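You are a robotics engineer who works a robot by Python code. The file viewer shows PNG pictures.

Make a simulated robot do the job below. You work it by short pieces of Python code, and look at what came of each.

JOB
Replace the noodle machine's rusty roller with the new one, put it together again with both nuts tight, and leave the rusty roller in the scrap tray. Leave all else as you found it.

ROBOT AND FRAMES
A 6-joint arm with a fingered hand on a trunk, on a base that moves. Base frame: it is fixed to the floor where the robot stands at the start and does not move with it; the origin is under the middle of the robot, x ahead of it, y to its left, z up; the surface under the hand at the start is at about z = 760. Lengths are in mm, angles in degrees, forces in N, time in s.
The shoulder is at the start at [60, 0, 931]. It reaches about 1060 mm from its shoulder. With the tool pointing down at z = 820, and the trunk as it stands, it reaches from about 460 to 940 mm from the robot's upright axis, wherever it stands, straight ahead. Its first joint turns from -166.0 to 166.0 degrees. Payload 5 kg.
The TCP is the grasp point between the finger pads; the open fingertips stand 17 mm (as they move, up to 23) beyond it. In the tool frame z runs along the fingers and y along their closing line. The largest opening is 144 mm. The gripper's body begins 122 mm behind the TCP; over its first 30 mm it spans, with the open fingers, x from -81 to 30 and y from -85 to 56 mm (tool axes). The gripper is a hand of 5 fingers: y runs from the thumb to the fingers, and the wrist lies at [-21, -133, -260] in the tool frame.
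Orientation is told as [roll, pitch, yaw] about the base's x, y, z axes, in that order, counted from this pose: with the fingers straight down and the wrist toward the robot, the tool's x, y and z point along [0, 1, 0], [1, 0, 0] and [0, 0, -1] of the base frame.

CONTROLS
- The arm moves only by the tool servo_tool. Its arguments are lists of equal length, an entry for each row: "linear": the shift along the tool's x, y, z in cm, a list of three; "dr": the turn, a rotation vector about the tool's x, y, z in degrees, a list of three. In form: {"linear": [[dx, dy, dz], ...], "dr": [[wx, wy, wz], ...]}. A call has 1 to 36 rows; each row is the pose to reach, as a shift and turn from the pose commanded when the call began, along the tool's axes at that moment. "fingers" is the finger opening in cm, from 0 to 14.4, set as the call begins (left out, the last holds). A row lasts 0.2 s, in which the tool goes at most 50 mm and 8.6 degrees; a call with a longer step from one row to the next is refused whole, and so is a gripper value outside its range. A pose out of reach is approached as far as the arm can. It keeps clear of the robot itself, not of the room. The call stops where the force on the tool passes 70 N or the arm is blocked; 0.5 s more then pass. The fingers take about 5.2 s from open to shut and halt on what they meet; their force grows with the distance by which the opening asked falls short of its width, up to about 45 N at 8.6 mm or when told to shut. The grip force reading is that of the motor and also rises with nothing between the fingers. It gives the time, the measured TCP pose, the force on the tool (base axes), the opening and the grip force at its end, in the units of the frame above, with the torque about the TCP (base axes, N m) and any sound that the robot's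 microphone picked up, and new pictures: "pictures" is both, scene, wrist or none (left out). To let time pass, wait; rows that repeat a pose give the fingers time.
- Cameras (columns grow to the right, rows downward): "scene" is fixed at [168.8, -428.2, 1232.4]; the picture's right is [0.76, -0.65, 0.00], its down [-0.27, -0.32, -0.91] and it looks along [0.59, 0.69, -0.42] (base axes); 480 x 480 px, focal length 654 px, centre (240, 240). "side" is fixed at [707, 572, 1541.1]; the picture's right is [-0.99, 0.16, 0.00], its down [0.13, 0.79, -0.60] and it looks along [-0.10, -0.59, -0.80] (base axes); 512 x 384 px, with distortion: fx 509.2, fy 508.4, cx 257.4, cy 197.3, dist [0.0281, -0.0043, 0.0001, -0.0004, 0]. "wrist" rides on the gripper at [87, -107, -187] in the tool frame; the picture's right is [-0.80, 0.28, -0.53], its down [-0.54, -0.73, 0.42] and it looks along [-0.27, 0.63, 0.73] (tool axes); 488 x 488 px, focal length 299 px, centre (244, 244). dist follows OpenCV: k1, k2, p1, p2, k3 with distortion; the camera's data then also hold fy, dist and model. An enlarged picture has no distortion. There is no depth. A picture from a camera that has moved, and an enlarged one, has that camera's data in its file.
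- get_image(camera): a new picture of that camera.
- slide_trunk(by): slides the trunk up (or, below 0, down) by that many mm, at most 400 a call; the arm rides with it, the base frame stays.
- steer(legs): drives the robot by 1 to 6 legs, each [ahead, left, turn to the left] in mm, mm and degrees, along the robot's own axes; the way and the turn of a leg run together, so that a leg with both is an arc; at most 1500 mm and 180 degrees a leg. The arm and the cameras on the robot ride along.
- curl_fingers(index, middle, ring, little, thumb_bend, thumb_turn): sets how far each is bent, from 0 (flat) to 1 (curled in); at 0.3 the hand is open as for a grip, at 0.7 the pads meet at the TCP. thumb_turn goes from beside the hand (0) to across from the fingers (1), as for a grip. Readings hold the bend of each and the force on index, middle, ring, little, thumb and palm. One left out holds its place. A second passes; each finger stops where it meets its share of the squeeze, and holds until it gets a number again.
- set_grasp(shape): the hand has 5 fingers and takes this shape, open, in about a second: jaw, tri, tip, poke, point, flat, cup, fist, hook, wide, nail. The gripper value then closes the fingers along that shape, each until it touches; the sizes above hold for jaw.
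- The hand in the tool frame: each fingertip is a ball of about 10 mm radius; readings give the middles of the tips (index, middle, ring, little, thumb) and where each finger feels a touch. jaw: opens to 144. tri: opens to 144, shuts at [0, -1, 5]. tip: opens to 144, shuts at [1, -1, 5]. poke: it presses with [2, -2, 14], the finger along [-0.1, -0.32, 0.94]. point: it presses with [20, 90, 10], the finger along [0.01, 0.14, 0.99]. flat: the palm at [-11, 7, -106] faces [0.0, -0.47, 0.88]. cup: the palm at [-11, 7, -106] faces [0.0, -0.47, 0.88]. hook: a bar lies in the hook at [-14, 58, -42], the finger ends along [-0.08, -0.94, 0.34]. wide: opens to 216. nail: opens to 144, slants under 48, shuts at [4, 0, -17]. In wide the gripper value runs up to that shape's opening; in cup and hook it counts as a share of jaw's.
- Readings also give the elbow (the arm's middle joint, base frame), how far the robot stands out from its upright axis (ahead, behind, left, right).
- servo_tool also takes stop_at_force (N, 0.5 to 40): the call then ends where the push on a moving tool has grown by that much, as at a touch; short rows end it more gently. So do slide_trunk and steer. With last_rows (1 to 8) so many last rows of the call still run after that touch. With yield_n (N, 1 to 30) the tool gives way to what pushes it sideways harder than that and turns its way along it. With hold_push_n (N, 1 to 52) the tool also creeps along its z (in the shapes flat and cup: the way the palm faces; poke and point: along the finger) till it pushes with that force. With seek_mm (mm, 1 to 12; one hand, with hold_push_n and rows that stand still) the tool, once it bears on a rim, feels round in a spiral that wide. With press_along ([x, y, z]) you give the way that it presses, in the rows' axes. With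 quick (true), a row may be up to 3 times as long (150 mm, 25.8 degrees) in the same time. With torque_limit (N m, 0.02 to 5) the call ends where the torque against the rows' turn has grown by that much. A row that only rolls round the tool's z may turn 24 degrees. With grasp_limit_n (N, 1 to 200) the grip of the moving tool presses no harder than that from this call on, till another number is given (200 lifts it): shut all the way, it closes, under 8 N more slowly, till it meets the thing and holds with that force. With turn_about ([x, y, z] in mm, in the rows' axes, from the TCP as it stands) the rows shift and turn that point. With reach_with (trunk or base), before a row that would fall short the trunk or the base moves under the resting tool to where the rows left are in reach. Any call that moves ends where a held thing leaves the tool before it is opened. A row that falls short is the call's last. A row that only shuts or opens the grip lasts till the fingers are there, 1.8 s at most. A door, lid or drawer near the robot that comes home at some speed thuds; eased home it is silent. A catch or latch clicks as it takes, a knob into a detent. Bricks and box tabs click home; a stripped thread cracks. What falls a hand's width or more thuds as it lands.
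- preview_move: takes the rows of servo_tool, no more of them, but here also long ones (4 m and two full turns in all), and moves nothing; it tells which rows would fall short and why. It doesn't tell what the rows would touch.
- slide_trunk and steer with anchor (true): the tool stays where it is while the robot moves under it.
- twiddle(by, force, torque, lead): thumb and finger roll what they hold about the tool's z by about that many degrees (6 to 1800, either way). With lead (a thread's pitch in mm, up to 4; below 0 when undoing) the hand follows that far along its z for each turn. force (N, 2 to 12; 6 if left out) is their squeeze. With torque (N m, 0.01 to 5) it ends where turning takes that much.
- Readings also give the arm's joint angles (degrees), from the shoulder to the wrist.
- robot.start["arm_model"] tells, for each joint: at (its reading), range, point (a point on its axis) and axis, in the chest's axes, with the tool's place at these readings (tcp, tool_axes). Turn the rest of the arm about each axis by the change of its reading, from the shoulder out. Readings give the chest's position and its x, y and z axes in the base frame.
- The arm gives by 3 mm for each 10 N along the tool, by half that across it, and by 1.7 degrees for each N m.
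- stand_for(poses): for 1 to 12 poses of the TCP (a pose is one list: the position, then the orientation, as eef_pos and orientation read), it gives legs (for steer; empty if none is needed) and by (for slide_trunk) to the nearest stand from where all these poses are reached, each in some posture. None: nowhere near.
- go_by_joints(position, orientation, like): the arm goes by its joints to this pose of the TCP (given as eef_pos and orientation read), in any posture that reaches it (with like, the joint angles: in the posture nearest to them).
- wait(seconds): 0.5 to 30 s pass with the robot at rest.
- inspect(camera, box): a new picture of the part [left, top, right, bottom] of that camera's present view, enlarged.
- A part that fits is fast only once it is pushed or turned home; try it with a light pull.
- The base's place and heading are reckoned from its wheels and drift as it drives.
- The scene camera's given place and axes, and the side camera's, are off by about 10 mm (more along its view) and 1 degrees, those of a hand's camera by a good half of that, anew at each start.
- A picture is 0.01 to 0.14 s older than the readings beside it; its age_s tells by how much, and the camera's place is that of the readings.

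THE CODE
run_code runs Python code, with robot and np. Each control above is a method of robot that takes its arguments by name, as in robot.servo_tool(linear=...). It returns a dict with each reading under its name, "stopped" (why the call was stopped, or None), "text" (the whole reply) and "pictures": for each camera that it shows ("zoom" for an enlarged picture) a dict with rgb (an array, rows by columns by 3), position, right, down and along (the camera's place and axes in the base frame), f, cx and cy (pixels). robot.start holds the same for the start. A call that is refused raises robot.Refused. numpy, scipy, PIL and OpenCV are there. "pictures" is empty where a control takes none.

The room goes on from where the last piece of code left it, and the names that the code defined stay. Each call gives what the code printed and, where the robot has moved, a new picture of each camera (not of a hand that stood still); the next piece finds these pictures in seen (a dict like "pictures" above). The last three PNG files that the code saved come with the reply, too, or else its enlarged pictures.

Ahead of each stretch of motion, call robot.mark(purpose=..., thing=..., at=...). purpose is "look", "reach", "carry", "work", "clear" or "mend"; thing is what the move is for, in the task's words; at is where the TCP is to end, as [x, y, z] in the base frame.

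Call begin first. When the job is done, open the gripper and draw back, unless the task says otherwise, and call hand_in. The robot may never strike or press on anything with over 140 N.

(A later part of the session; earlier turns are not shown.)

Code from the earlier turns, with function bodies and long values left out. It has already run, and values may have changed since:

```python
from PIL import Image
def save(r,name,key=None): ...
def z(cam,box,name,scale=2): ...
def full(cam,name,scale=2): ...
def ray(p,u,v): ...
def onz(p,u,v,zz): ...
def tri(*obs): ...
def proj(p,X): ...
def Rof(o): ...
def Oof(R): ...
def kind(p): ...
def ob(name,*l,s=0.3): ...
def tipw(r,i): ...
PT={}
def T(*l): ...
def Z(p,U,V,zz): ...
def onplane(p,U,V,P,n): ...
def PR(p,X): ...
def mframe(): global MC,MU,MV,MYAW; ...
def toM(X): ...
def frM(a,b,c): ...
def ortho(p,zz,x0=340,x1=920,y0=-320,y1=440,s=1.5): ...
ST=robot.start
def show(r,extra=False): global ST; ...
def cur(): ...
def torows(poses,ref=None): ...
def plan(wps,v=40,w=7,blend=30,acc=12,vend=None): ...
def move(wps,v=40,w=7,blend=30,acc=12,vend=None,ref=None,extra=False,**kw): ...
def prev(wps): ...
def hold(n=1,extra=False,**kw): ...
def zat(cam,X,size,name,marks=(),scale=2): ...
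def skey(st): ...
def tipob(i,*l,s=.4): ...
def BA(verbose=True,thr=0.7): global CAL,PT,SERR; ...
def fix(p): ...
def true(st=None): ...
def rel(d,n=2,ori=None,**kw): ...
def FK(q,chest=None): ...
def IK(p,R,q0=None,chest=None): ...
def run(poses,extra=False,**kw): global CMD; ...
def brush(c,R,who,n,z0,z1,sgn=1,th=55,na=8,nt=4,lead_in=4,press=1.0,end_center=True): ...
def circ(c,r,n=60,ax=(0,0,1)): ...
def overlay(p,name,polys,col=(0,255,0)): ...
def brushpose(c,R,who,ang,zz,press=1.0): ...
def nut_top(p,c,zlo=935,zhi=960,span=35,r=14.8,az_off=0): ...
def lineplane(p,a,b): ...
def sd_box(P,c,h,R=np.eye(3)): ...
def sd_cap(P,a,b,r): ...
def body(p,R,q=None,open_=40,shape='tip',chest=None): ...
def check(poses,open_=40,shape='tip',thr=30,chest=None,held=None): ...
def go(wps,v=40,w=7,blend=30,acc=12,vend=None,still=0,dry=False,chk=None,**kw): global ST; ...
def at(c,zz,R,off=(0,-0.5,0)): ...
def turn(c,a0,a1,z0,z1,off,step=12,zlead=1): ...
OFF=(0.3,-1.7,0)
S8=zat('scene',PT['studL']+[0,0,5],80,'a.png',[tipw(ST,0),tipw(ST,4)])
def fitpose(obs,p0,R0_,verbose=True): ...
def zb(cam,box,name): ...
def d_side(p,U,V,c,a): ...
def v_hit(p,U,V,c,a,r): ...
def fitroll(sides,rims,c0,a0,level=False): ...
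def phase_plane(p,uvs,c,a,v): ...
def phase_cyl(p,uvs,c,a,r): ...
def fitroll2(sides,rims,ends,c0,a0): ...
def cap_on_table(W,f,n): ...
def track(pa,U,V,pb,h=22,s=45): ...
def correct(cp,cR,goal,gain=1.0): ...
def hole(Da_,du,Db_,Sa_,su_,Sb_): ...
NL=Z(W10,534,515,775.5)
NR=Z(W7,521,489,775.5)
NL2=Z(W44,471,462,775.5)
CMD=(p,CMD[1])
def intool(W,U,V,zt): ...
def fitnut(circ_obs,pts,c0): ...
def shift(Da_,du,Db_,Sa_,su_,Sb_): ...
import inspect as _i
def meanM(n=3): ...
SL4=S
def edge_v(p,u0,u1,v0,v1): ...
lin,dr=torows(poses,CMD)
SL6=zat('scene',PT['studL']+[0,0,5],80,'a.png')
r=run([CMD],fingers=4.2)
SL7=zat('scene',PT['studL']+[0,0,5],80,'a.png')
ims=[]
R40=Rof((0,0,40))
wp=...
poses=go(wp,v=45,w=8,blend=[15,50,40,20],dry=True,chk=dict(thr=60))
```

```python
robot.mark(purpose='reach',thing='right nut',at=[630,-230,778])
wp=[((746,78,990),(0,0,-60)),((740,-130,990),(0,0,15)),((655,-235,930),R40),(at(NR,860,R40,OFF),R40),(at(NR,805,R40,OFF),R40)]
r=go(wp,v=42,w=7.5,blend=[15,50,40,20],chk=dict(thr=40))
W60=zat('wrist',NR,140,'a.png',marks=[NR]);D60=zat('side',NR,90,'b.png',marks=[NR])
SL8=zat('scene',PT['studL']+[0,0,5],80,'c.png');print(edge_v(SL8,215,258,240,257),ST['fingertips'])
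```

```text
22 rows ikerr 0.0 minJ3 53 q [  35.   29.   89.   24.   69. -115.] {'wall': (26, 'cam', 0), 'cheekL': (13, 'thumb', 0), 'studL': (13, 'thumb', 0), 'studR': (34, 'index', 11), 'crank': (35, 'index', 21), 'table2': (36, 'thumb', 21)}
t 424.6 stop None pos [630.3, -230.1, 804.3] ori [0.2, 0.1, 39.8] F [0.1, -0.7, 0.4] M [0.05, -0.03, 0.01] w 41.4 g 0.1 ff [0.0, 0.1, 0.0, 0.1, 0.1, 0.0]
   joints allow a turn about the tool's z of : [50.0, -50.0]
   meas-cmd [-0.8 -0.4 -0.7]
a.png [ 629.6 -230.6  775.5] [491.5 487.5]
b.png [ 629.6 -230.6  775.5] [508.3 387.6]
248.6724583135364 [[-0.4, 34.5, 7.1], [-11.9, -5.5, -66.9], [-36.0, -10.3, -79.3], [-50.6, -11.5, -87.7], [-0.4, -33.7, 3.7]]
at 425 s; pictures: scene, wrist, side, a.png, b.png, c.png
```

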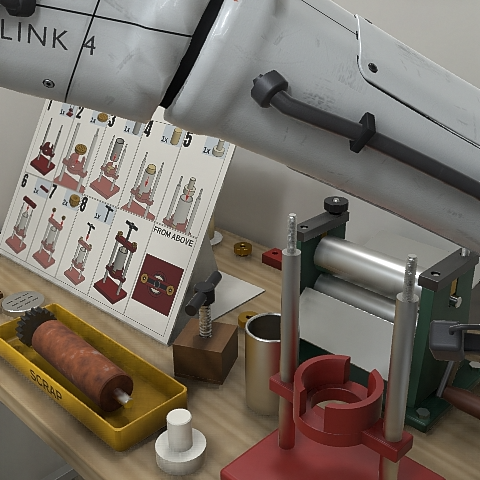

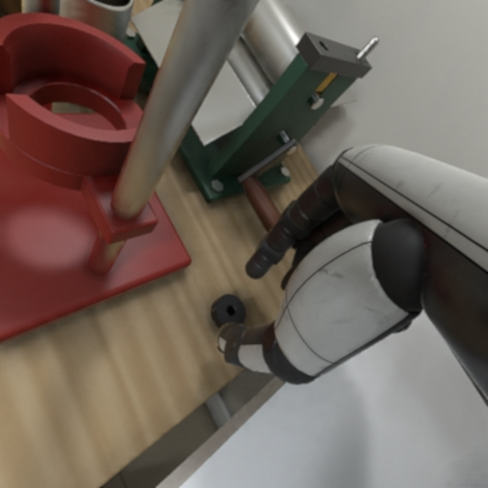

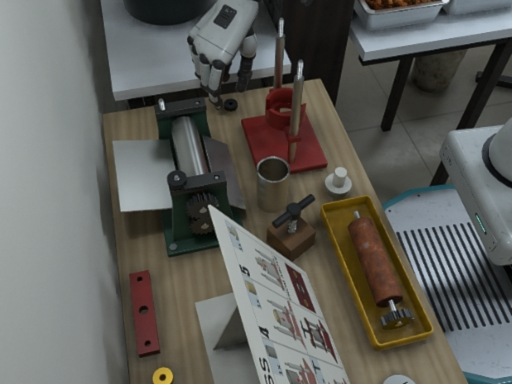

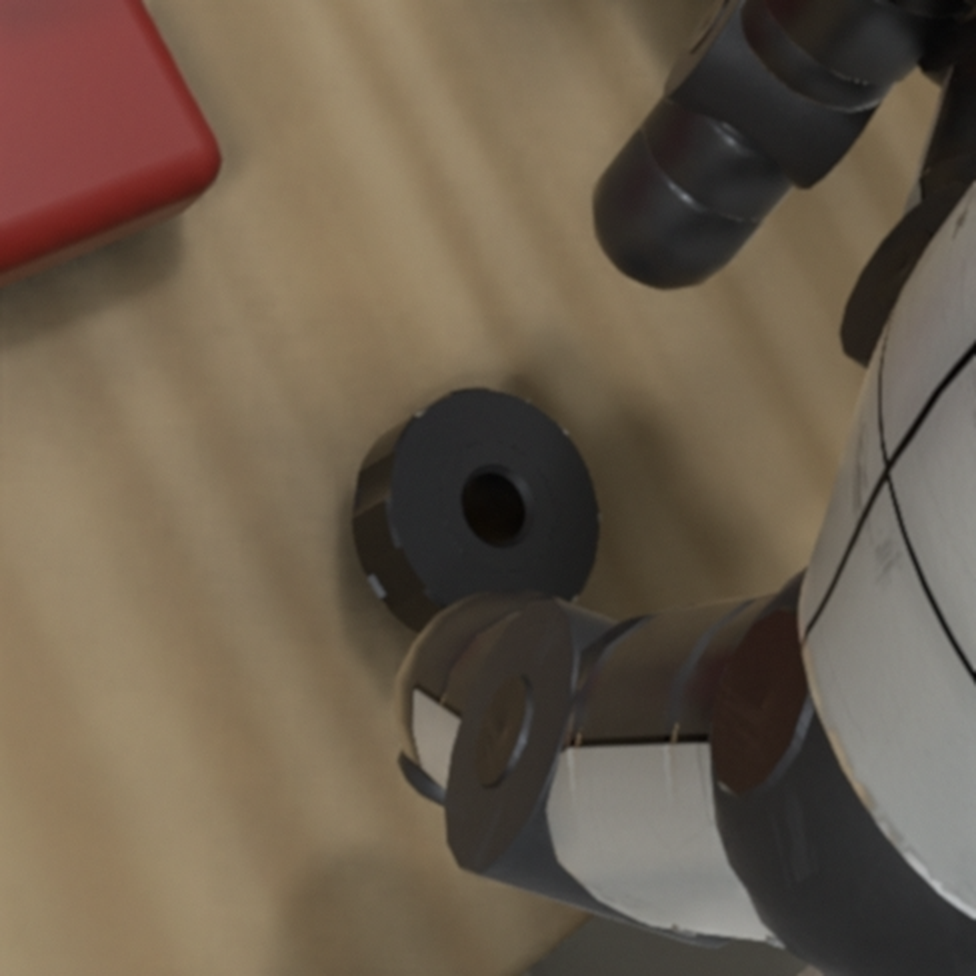

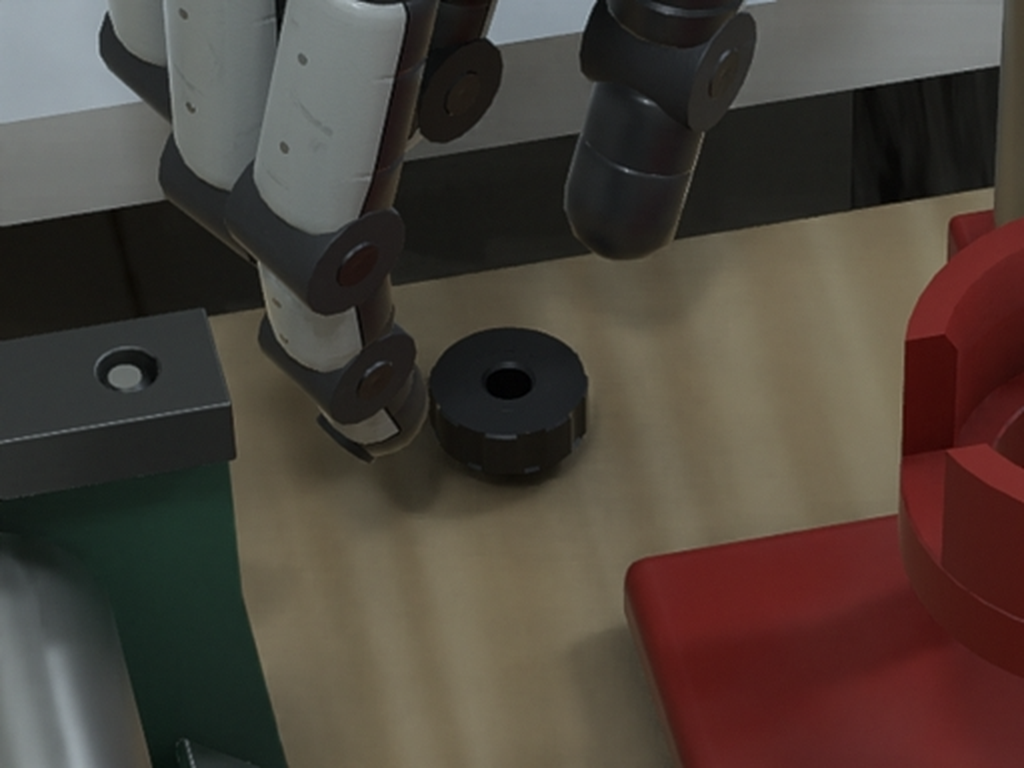

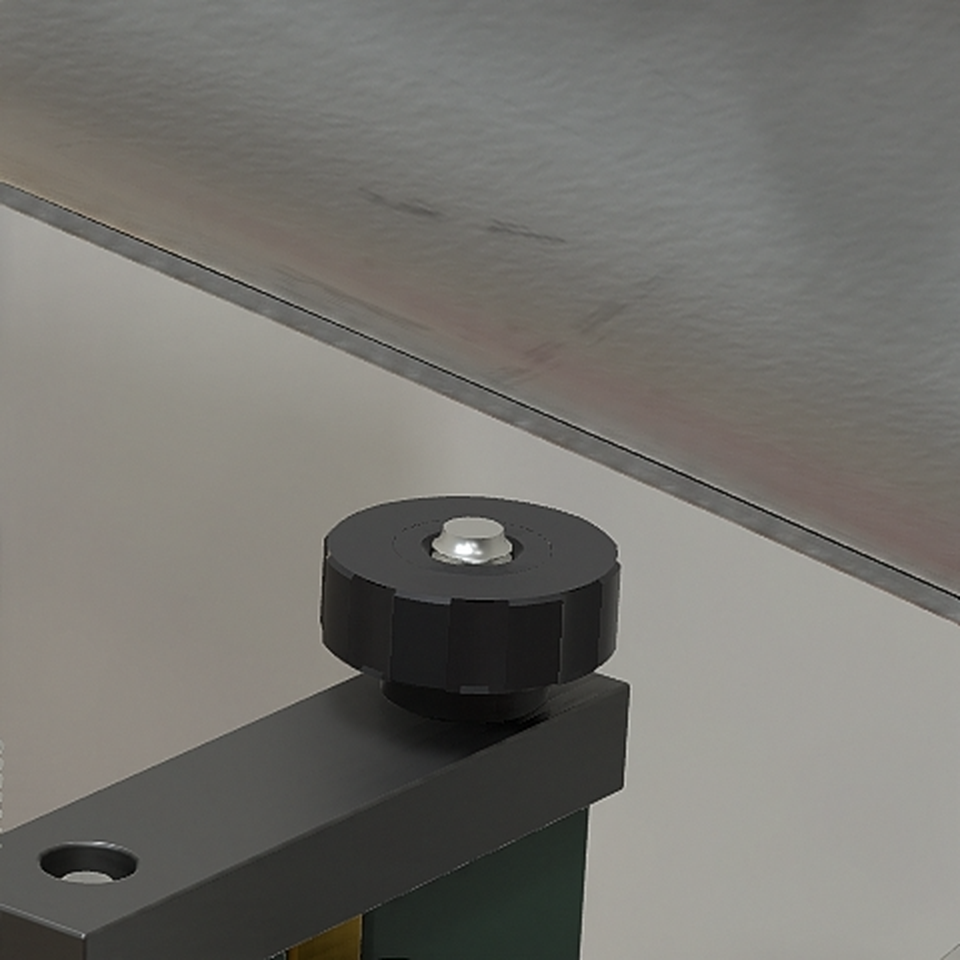

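```python
print(Z(W60,498,505,775.5),Z(D60,508,380,775.5));print(T((W60,498,505),(D60,508,380)))
print(NL,NL2)
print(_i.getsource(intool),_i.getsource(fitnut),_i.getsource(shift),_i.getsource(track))
```

```text
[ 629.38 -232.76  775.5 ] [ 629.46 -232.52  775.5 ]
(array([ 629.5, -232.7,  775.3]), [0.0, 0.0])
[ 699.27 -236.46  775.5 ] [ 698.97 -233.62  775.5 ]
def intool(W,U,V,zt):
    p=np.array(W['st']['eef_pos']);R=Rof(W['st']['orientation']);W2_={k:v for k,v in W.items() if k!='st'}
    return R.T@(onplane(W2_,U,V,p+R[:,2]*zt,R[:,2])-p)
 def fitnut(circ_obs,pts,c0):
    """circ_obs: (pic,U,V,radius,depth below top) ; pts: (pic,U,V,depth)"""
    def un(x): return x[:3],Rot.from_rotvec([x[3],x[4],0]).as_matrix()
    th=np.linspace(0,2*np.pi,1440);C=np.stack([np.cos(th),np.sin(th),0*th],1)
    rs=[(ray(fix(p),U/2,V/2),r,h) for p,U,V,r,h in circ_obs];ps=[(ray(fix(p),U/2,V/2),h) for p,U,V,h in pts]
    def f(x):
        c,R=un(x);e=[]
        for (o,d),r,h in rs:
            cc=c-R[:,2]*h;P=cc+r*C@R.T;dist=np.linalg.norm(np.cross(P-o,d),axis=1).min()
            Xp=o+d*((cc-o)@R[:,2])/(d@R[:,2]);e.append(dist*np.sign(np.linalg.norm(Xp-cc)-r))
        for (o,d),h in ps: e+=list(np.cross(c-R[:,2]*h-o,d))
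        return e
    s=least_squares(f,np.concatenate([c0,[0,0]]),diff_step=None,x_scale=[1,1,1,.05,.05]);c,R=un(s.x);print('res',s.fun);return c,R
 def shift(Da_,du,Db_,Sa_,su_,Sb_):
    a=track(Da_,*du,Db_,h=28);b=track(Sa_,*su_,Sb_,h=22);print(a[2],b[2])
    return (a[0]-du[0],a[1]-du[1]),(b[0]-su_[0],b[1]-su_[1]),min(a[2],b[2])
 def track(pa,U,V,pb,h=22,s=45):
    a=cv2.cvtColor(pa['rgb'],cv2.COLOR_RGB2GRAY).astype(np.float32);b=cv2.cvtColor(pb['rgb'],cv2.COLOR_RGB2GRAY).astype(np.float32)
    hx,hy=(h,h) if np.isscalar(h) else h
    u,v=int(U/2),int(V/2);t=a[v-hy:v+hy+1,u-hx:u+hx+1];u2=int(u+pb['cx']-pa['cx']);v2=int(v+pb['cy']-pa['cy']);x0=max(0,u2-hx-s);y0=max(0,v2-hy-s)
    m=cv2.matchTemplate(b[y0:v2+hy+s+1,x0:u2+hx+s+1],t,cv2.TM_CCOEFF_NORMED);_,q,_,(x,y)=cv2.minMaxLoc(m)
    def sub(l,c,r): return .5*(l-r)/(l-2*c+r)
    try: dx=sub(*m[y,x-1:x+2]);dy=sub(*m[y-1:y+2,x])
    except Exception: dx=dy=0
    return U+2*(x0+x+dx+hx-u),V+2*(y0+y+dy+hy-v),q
at 425 s; pictures: none, as the robot has not moved
```

```python
NR2=np.array([629.5,-232.7,775.5]);e_=np.array([0.4,0.2,0])
r=go([(at(NR2+e_,793,R40,OFF),R40),(at(NR2+e_,778.6,R40,OFF),R40)],v=10,acc=5,blend=6,vend=3)
if abs(r['wrist_force'][2])<4:
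    r=run([CMD],fingers=0,grasp_limit_n=10,extra=True)
W61=zat('wrist',NR2,120,'a.png',marks=[NR2]);D61=zat('side',NR2,90,'b.png',marks=[NR2])
```

```text
t 426.3 stop None pos [631.1, -231.2, 779.3] ori [0.2, 0.0, 39.8] F [-0.3, 0.1, 0.8] M [-0.01, -0.05, -0.03] w 41.4 g 0.1 ff [0.6, 0.0, 0.0, 0.1, 0.0, 0.0]
   touch : [[4.0, 37.7, 19.0], None, None, None, None]
   joints allow a turn about the tool's z of : [50.0, -50.0]
   meas-cmd [-0.3  0.4  0.7]
t 428.0 stop None pos [631.0, -231.2, 779.4] ori [0.2, 0.1, 39.8] F [-0.1, 0.2, 1.3] M [0.02, -0.01, 0.01] w 16.6 g 10.2 ff [11.3, 0.1, 0.1, 0.1, 10.6, 0.0]
   mean force : [0.29, 0.21, 0.81]
   touch : [[1.4, 12.5, 7.0], None, None, None, [-0.7, -16.9, 4.1]]
   joints allow a turn about the tool's z of : [50.0, -50.0]
  tips [[0.8, 18.4, 6.8], [-11.7, -6.4, -76.2], [-34.6, -9.9, -87.1], [-51.3, -10.6, -94.9], [0.3, -25.6, 4.0]] J [34.6, 30.3, 0.0, 90.4, 25.5, 66.8, -116.7] chest [1.6, -0.1, 930.6] [-0.2, -2.6, 0.1]
   meas-cmd [-0.4  0.4  0.8]
a.png [ 629.5 -232.7  775.5] [484.7 484.5]
b.png [ 629.5 -232.7  775.5] [507.2 391. ]
at 428 s; pictures: scene, wrist, side, a.png, b.png
```

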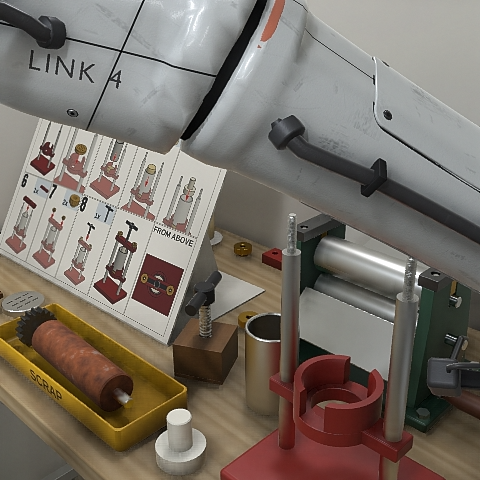

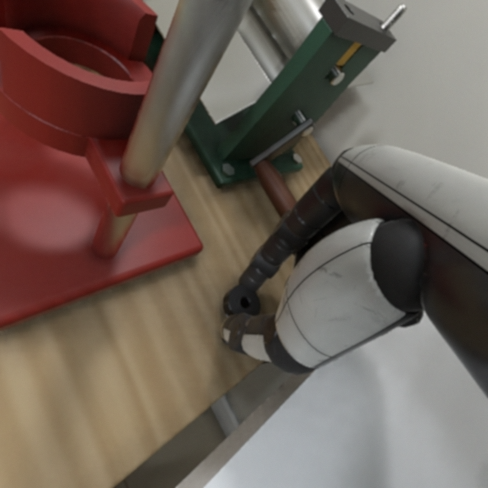

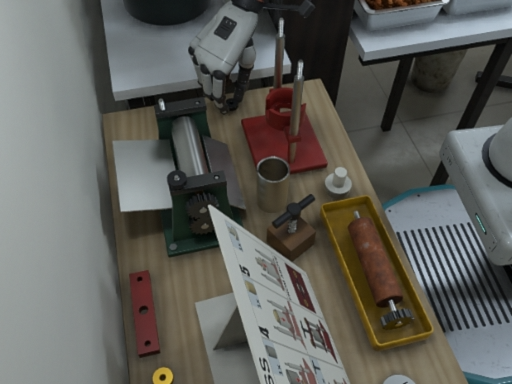

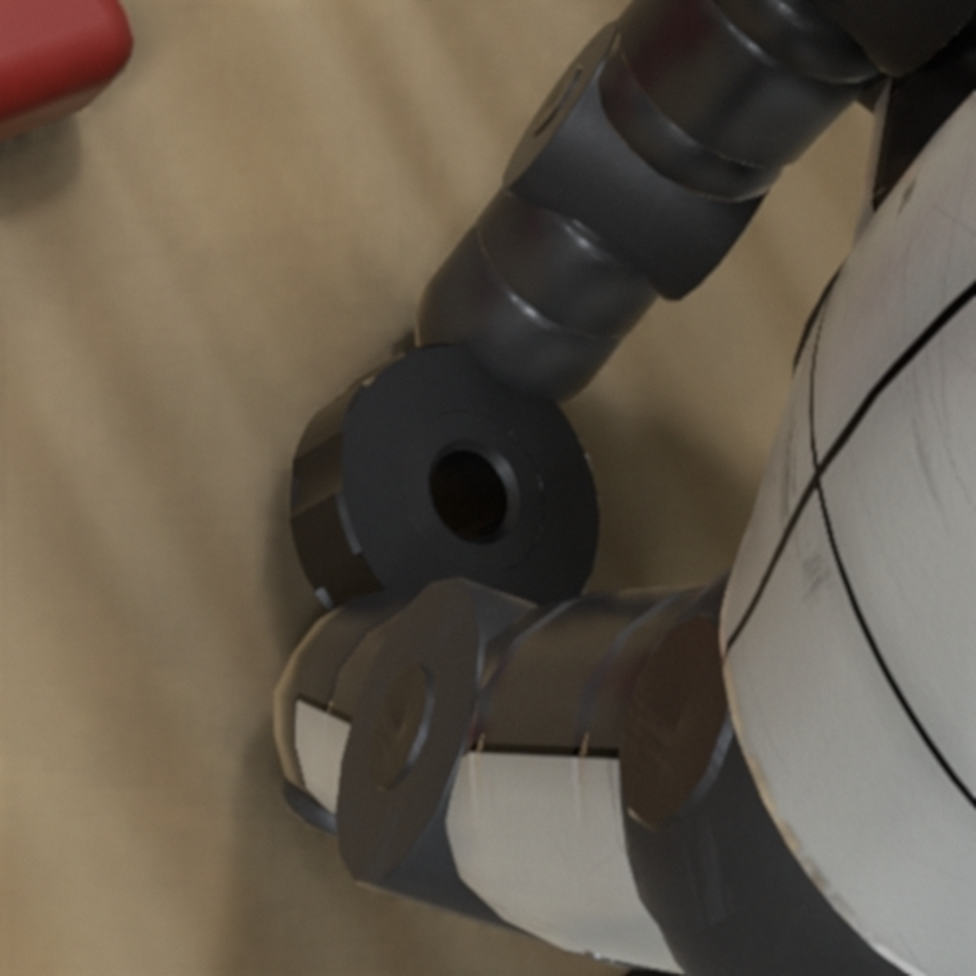

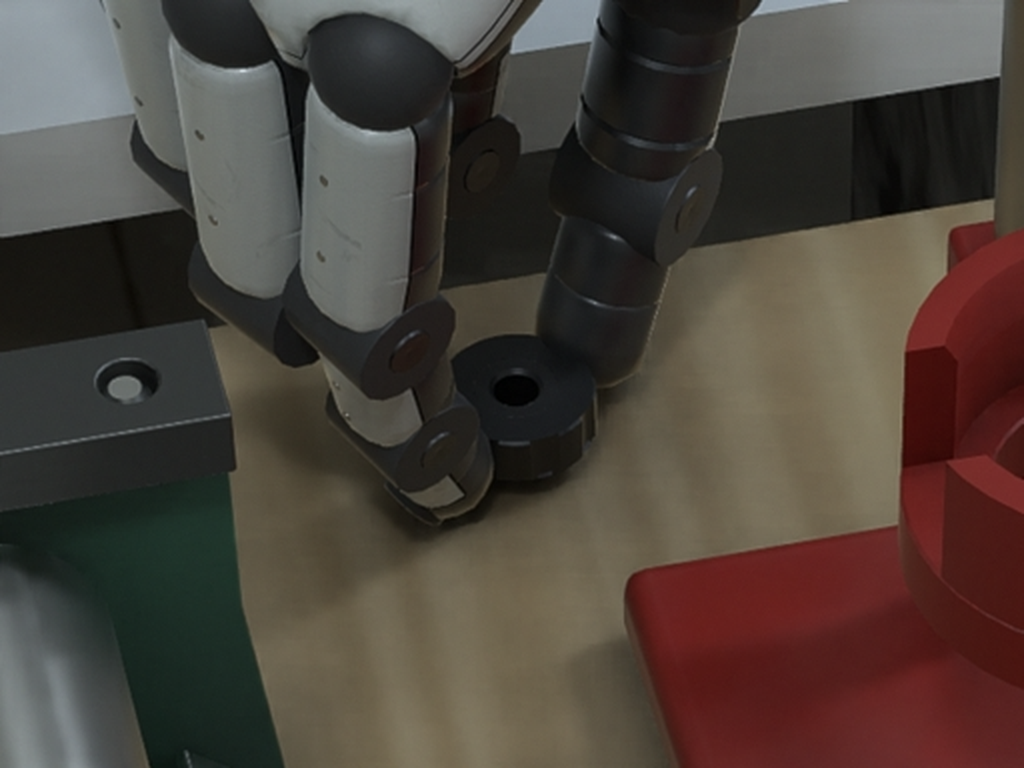

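```python
robot.mark(purpose='carry',thing='right nut',at=[762,-84,945])
print(intool(W61,473,490,3.5))
r=go([(CMD[0]+[0,0,16],R40)],v=6,acc=4)
W62=zat('wrist',NR2+[0,0,16],120,'a.png');D62=zat('side',NR2,90,'b.png')
print(track(W61,473,490,W62),W61['cx'],W62['cx'],W61['cy'],W62['cy'],ST['fingertips'])
```

```text
[ 0.96 -3.53  3.5 ]
t 429.1 stop None pos [631.1, -230.8, 795.2] ori [0.2, 0.1, 39.8] F [0.2, -0.3, -0.3] M [0.04, -0.03, -0.01] w 17.7 g 10.5 ff [10.9, 0.1, 0.1, 0.0, 10.8, 0.1]
   touch : [[1.5, 10.9, 6.8], None, None, None, [-0.7, -16.6, 3.8]]
   joints allow a turn about the tool's z of : [50.0, -50.0]
   meas-cmd [-0.3  0.8  0.6]
(np.float32(471.03864), np.float32(493.60803), 0.9414146542549133) 231.8 231.8 8.1 8.1 [[0.9, 17.7, 6.0], [-12.7, -3.3, -83.0], [-34.7, -6.6, -92.9], [-52.9, -6.8, -100.0], [0.6, -25.9, 5.1]]
at 429 s; pictures: scene, wrist, side, a.png, b.png
```

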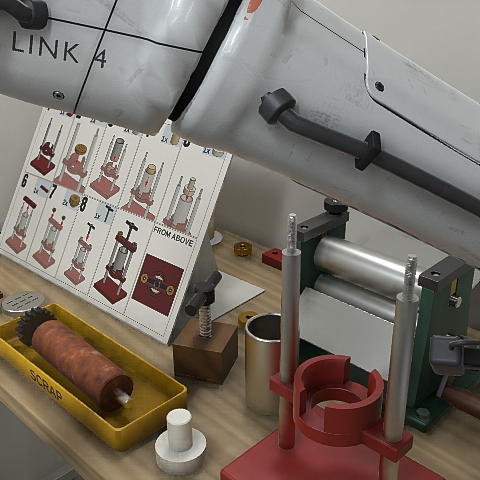

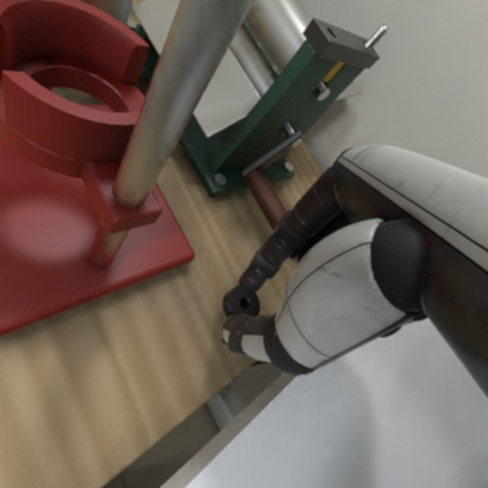

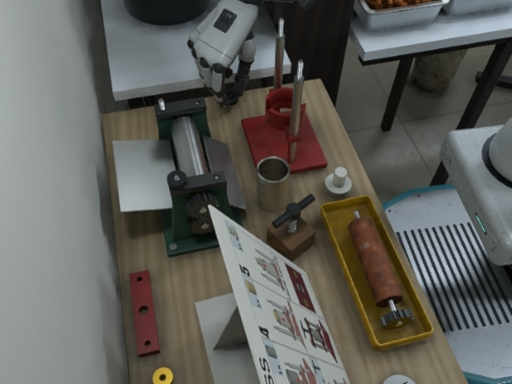

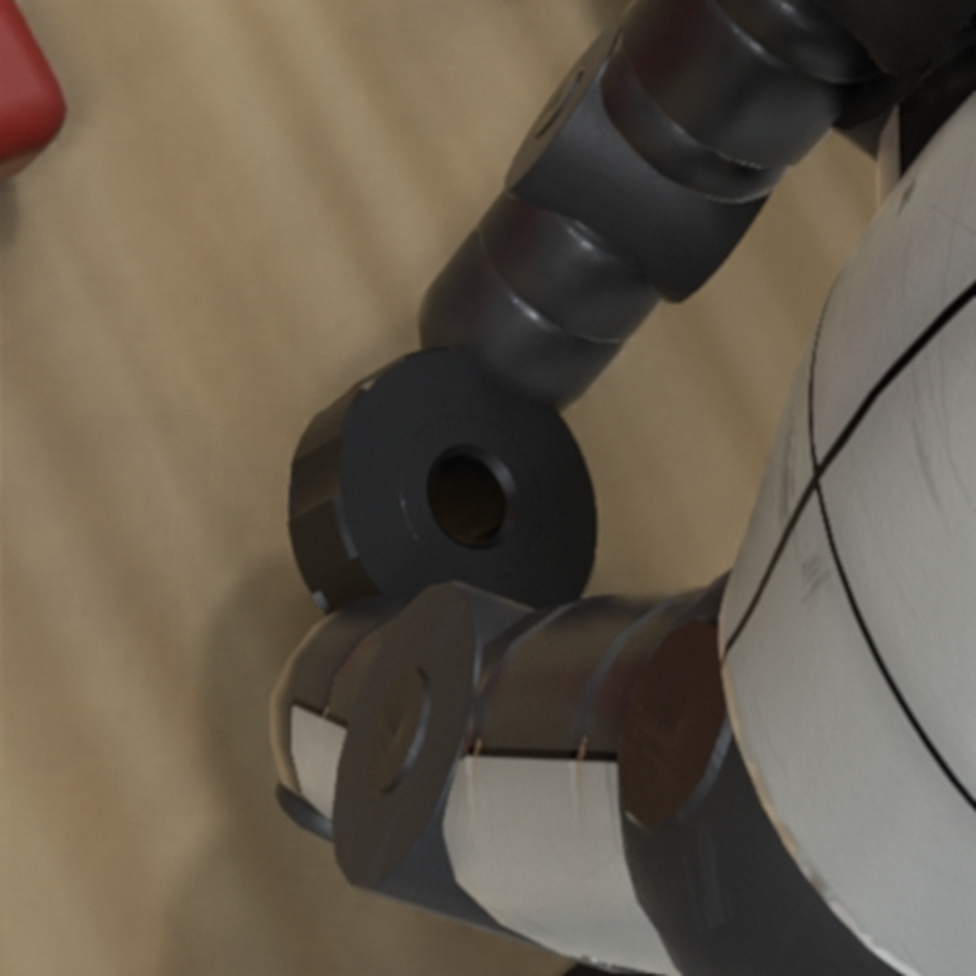

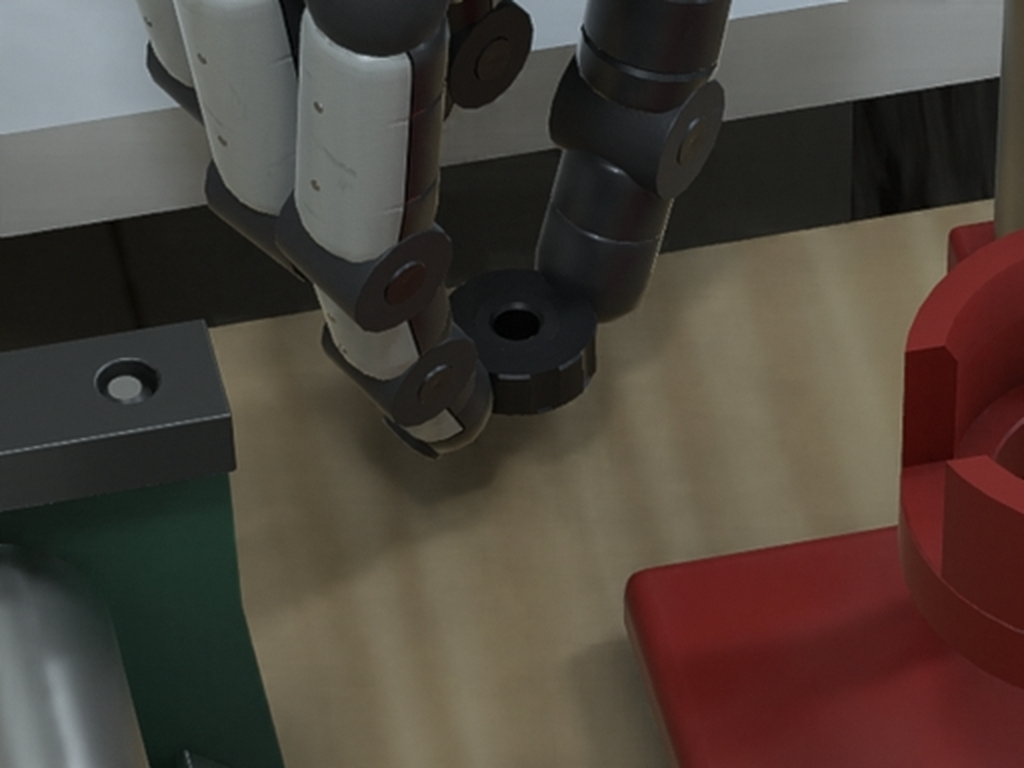

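```python
offR=np.array([1.0,-3.8,0]);Rh=Rof((0,0,-2))
wp=[((632,-230,860),R40),((655,-235,930),R40),((740,-130,985),(0,0,12)),(at(PT['studR'],982,Rh,offR),Rh),(at(PT['studR'],965,Rh,offR),Rh)]
r=go(wp,v=36,w=7,acc=9,vend=5,blend=[30,40,30,10],chk=dict(thr=40,open_=20,held=[((0,-3,8),(0,-3,12),15)]))
S63=zat('scene',PT['studR']+[0,0,10],80,'a.png');D63=zat('side',PT['studR']+[0,0,10],86,'b.png');W63=zat('wrist',PT['studR']+[0,0,21],120,'c.png')
for p in (S63,D63,W63): print([PR(p,np.array([*PT['studR'][:2],h])).round(1) for h in (939.8,946,961.5)])
```

```text
16 rows ikerr 0.0 minJ3 74 q [ 10.  22.  76.  -7.  53. -25.] {'crank': (39, 'index', 0), 'table2': (38, 'thumb', 0), 'cheekR': (16, 'held', 15), 'studR': (-2, 'held', 15)}
t 432.6 stop None pos [766.1, -84.7, 966.5] ori [-0.2, 0.1, -1.9] F [-0.1, -0.8, 0.0] M [0.03, 0.04, -0.05] w 19.2 g 9.7 ff [10.8, 0.1, 0.1, 0.1, 10.9, 0.0]
   touch : [[1.0, 11.0, 6.2], None, None, None, [-0.1, -17.0, 3.9]]
   joints allow a turn about the tool's z of : [90.0, -70.0]
   meas-cmd [0.5 0.5 1.5]
[array([810.7, 587.7]), array([820.4, 522.6]), array([844.8, 357.6])]
[array([519.2, 442.5]), array([513. , 409.6]), array([497.1, 325.6])]
[array([374.8, 544.5]), array([405.6, 528.7]), array([488.1, 486.3])]
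at 433 s; pictures: scene, wrist, side, a.png, b.png, c.png
```

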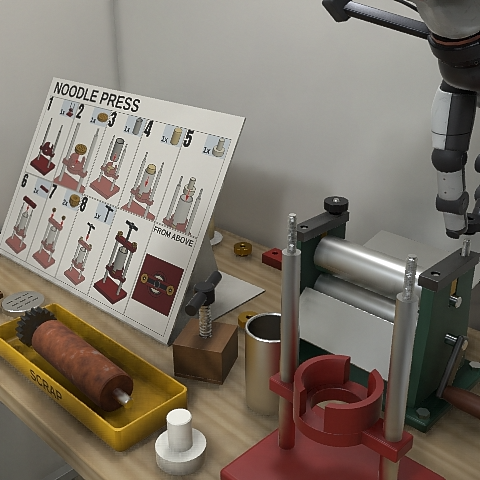

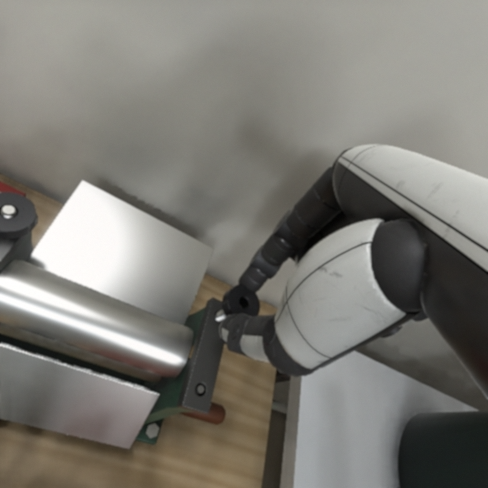

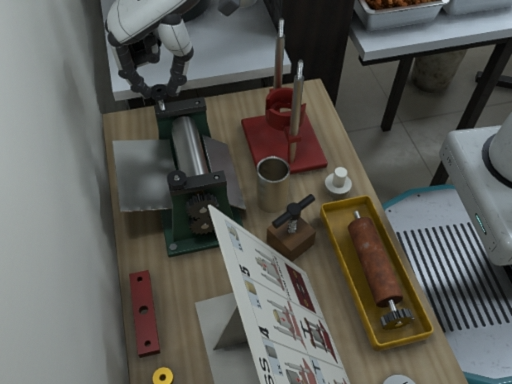

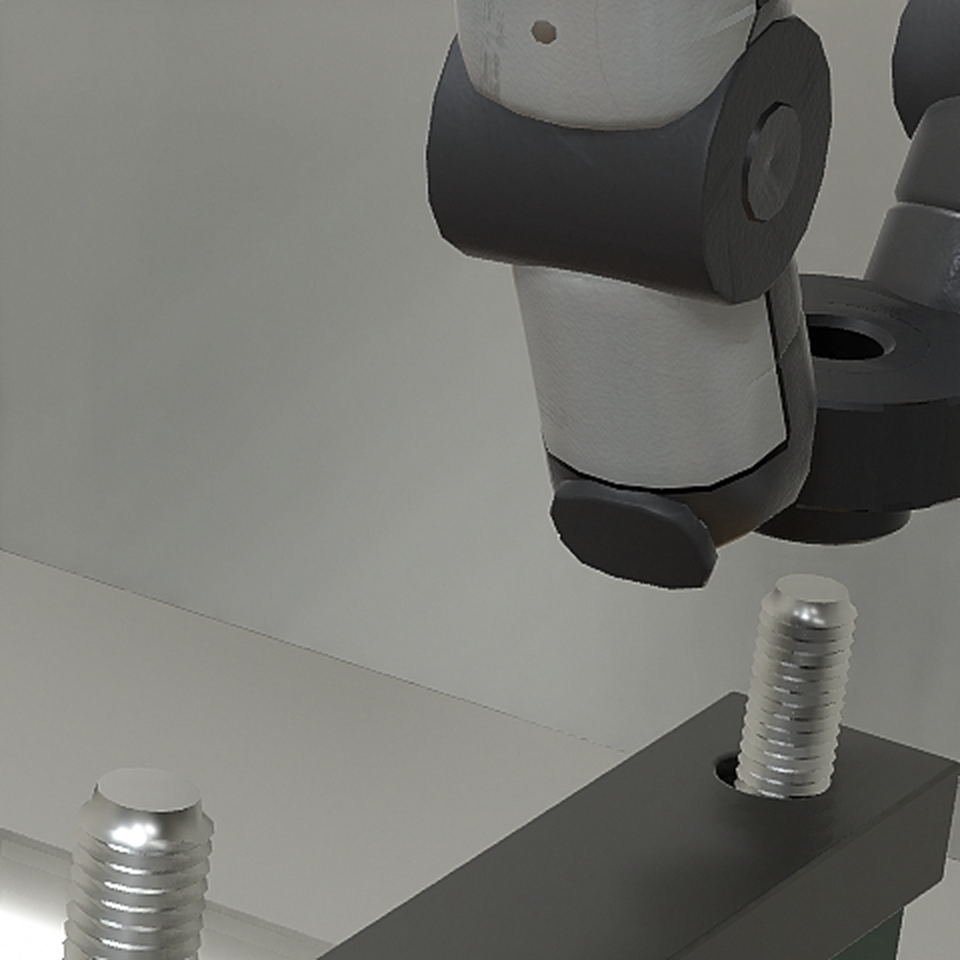

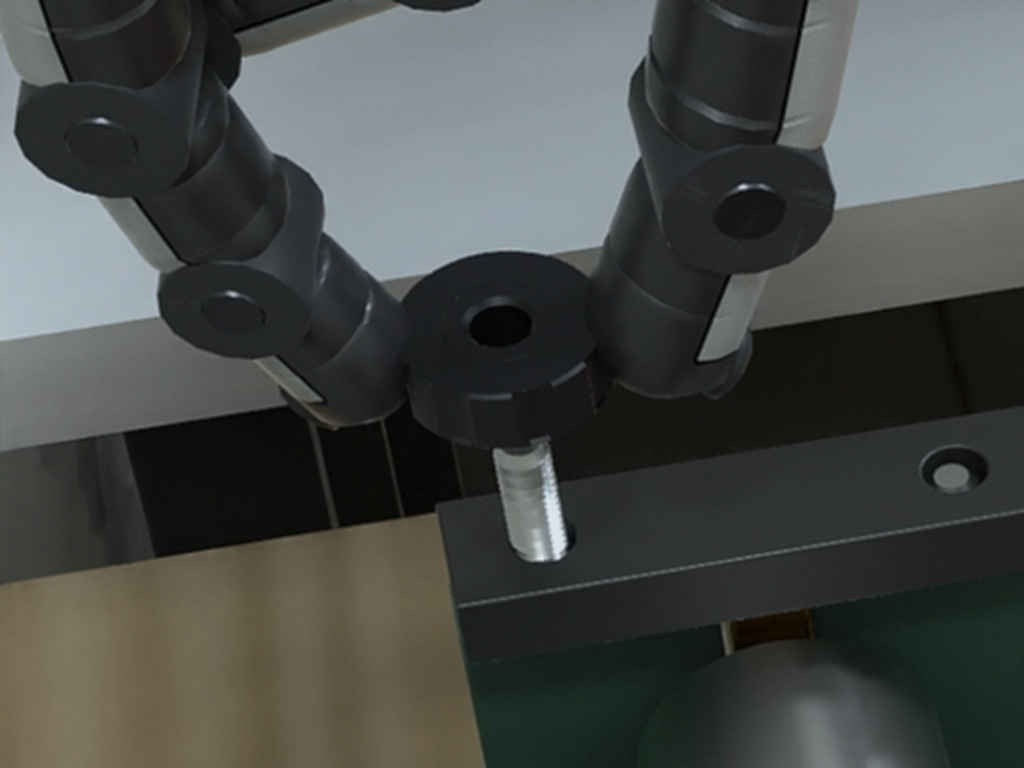

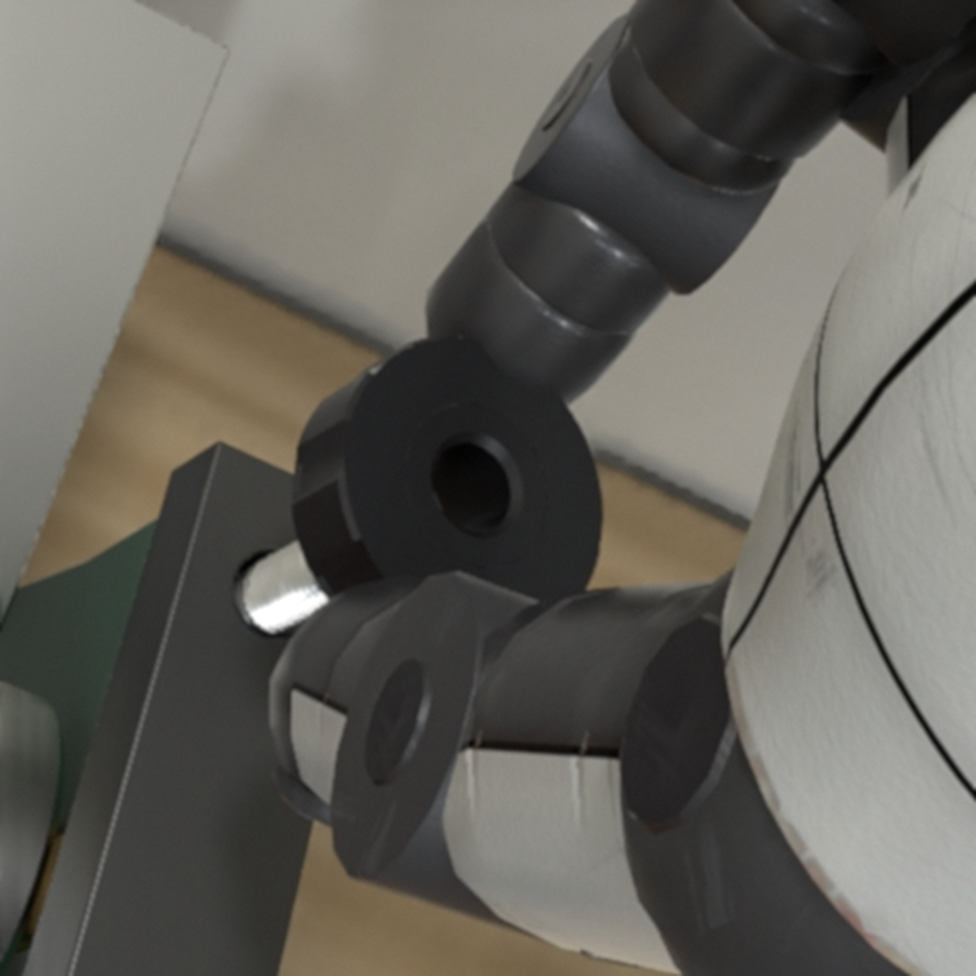

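```python
print(T((S63,837,336.5),(D63,499,321)))
obs=[(S63,810,275,14.7,0),(S63,860,278,14.7,0),(S63,820,402,14.7,0),(S63,880,404,14.7,0),(S63,940,399,14.7,0),
     (S63,896,341,5.0,0),(S63,835,313,5.0,0),(S63,845,360.5,5.0,0),
     (D63,499,251.5,14.7,0),(D63,440,268,14.7,0),(D63,560,262,14.7,0),(D63,490,393,14.7,0),(D63,565,375,14.7,0),(D63,430,375,14.7,0)]
c_,Rn_=fitnut(obs,[(D63,499,321,0)],np.array([761.7,-84.5,963]));print(c_,np.degrees(Rn_[:,2]),'bottom',c_-15.7*Rn_[:,2])
print(Z(S63,812,588,939.8),PT['studR'])
Image.fromarray(np.clip((S63['rgb'][120:330,340:480].astype(float)/130)**.8*255,0,255).astype(np.uint8)).resize((700,1050),Image.LANCZOS).save('a.png')
```

```text
(array([761.5, -83.2, 963.2]), [0.1, 0.1])
res [-0.38 -0.12  0.06 -0.19 -0.32  0.21  0.16  0.05 -0.1  -0.12 -0.45 -0.03
  0.13 -0.67 -0.01 -0.11  0.13]
[761.22 -82.97 963.24] [ 0.06 -1.05 57.29] bottom [761.21 -82.68 947.54]
[761.78 -84.2  939.8 ] [761.8  -84.11 939.82]
at 433 s; pictures: a.png
```

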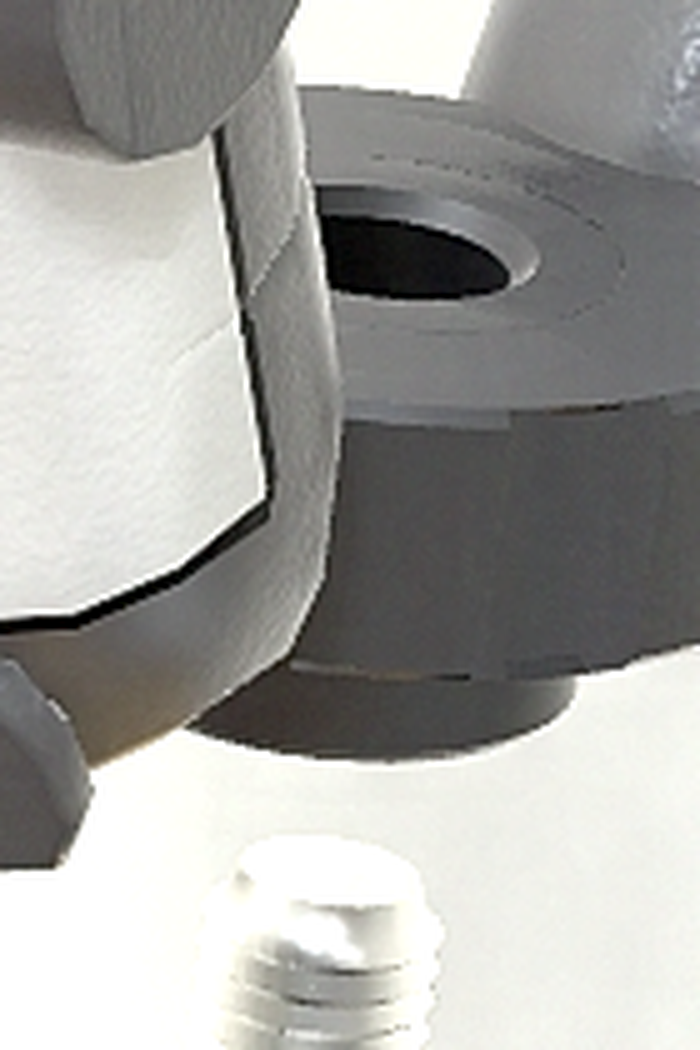

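```python
r=go([(CMD[0]+[0.4,-1.15,-6.5],Rh)],v=3,acc=3)
S64=zat('scene',PT['studR']+[0,0,10],80,'a.png');D64=zat('side',PT['studR']+[0,0,10],86,'b.png')
a_=track(S63,870,340,S64,h=(18,18));b_=track(D63,499,321,D64,h=28);print(a_,b_)
X64=T((S64,837+a_[0]-870,336.5+a_[1]-340),(D64,b_[0],b_[1]));print(X64)
```

```text
t 433.7 stop None pos [765.7, -85.6, 958.1] ori [-0.2, 0.0, -2.4] F [0.2, -0.6, -0.1] M [-0.01, 0.02, 0.0] w 18.4 g 10.2 ff [10.4, 0.1, 0.1, 0.0, 10.4, 0.0]
   touch : [[1.1, 9.4, 6.8], None, None, None, [-0.5, -18.6, 4.3]]
   joints allow a turn about the tool's z of : [90.0, -70.0]
   meas-cmd [-0.3  0.8 -0.4]
(np.float32(876.8379), np.float32(418.72034), 0.9309815168380737) (np.float32(499.1833), np.float32(354.46823), 0.9653816819190979)
(array([762.4, -84.4, 956. ]), [0.0, 0.0])
at 434 s; pictures: scene, wrist, side, a.png, b.png
```

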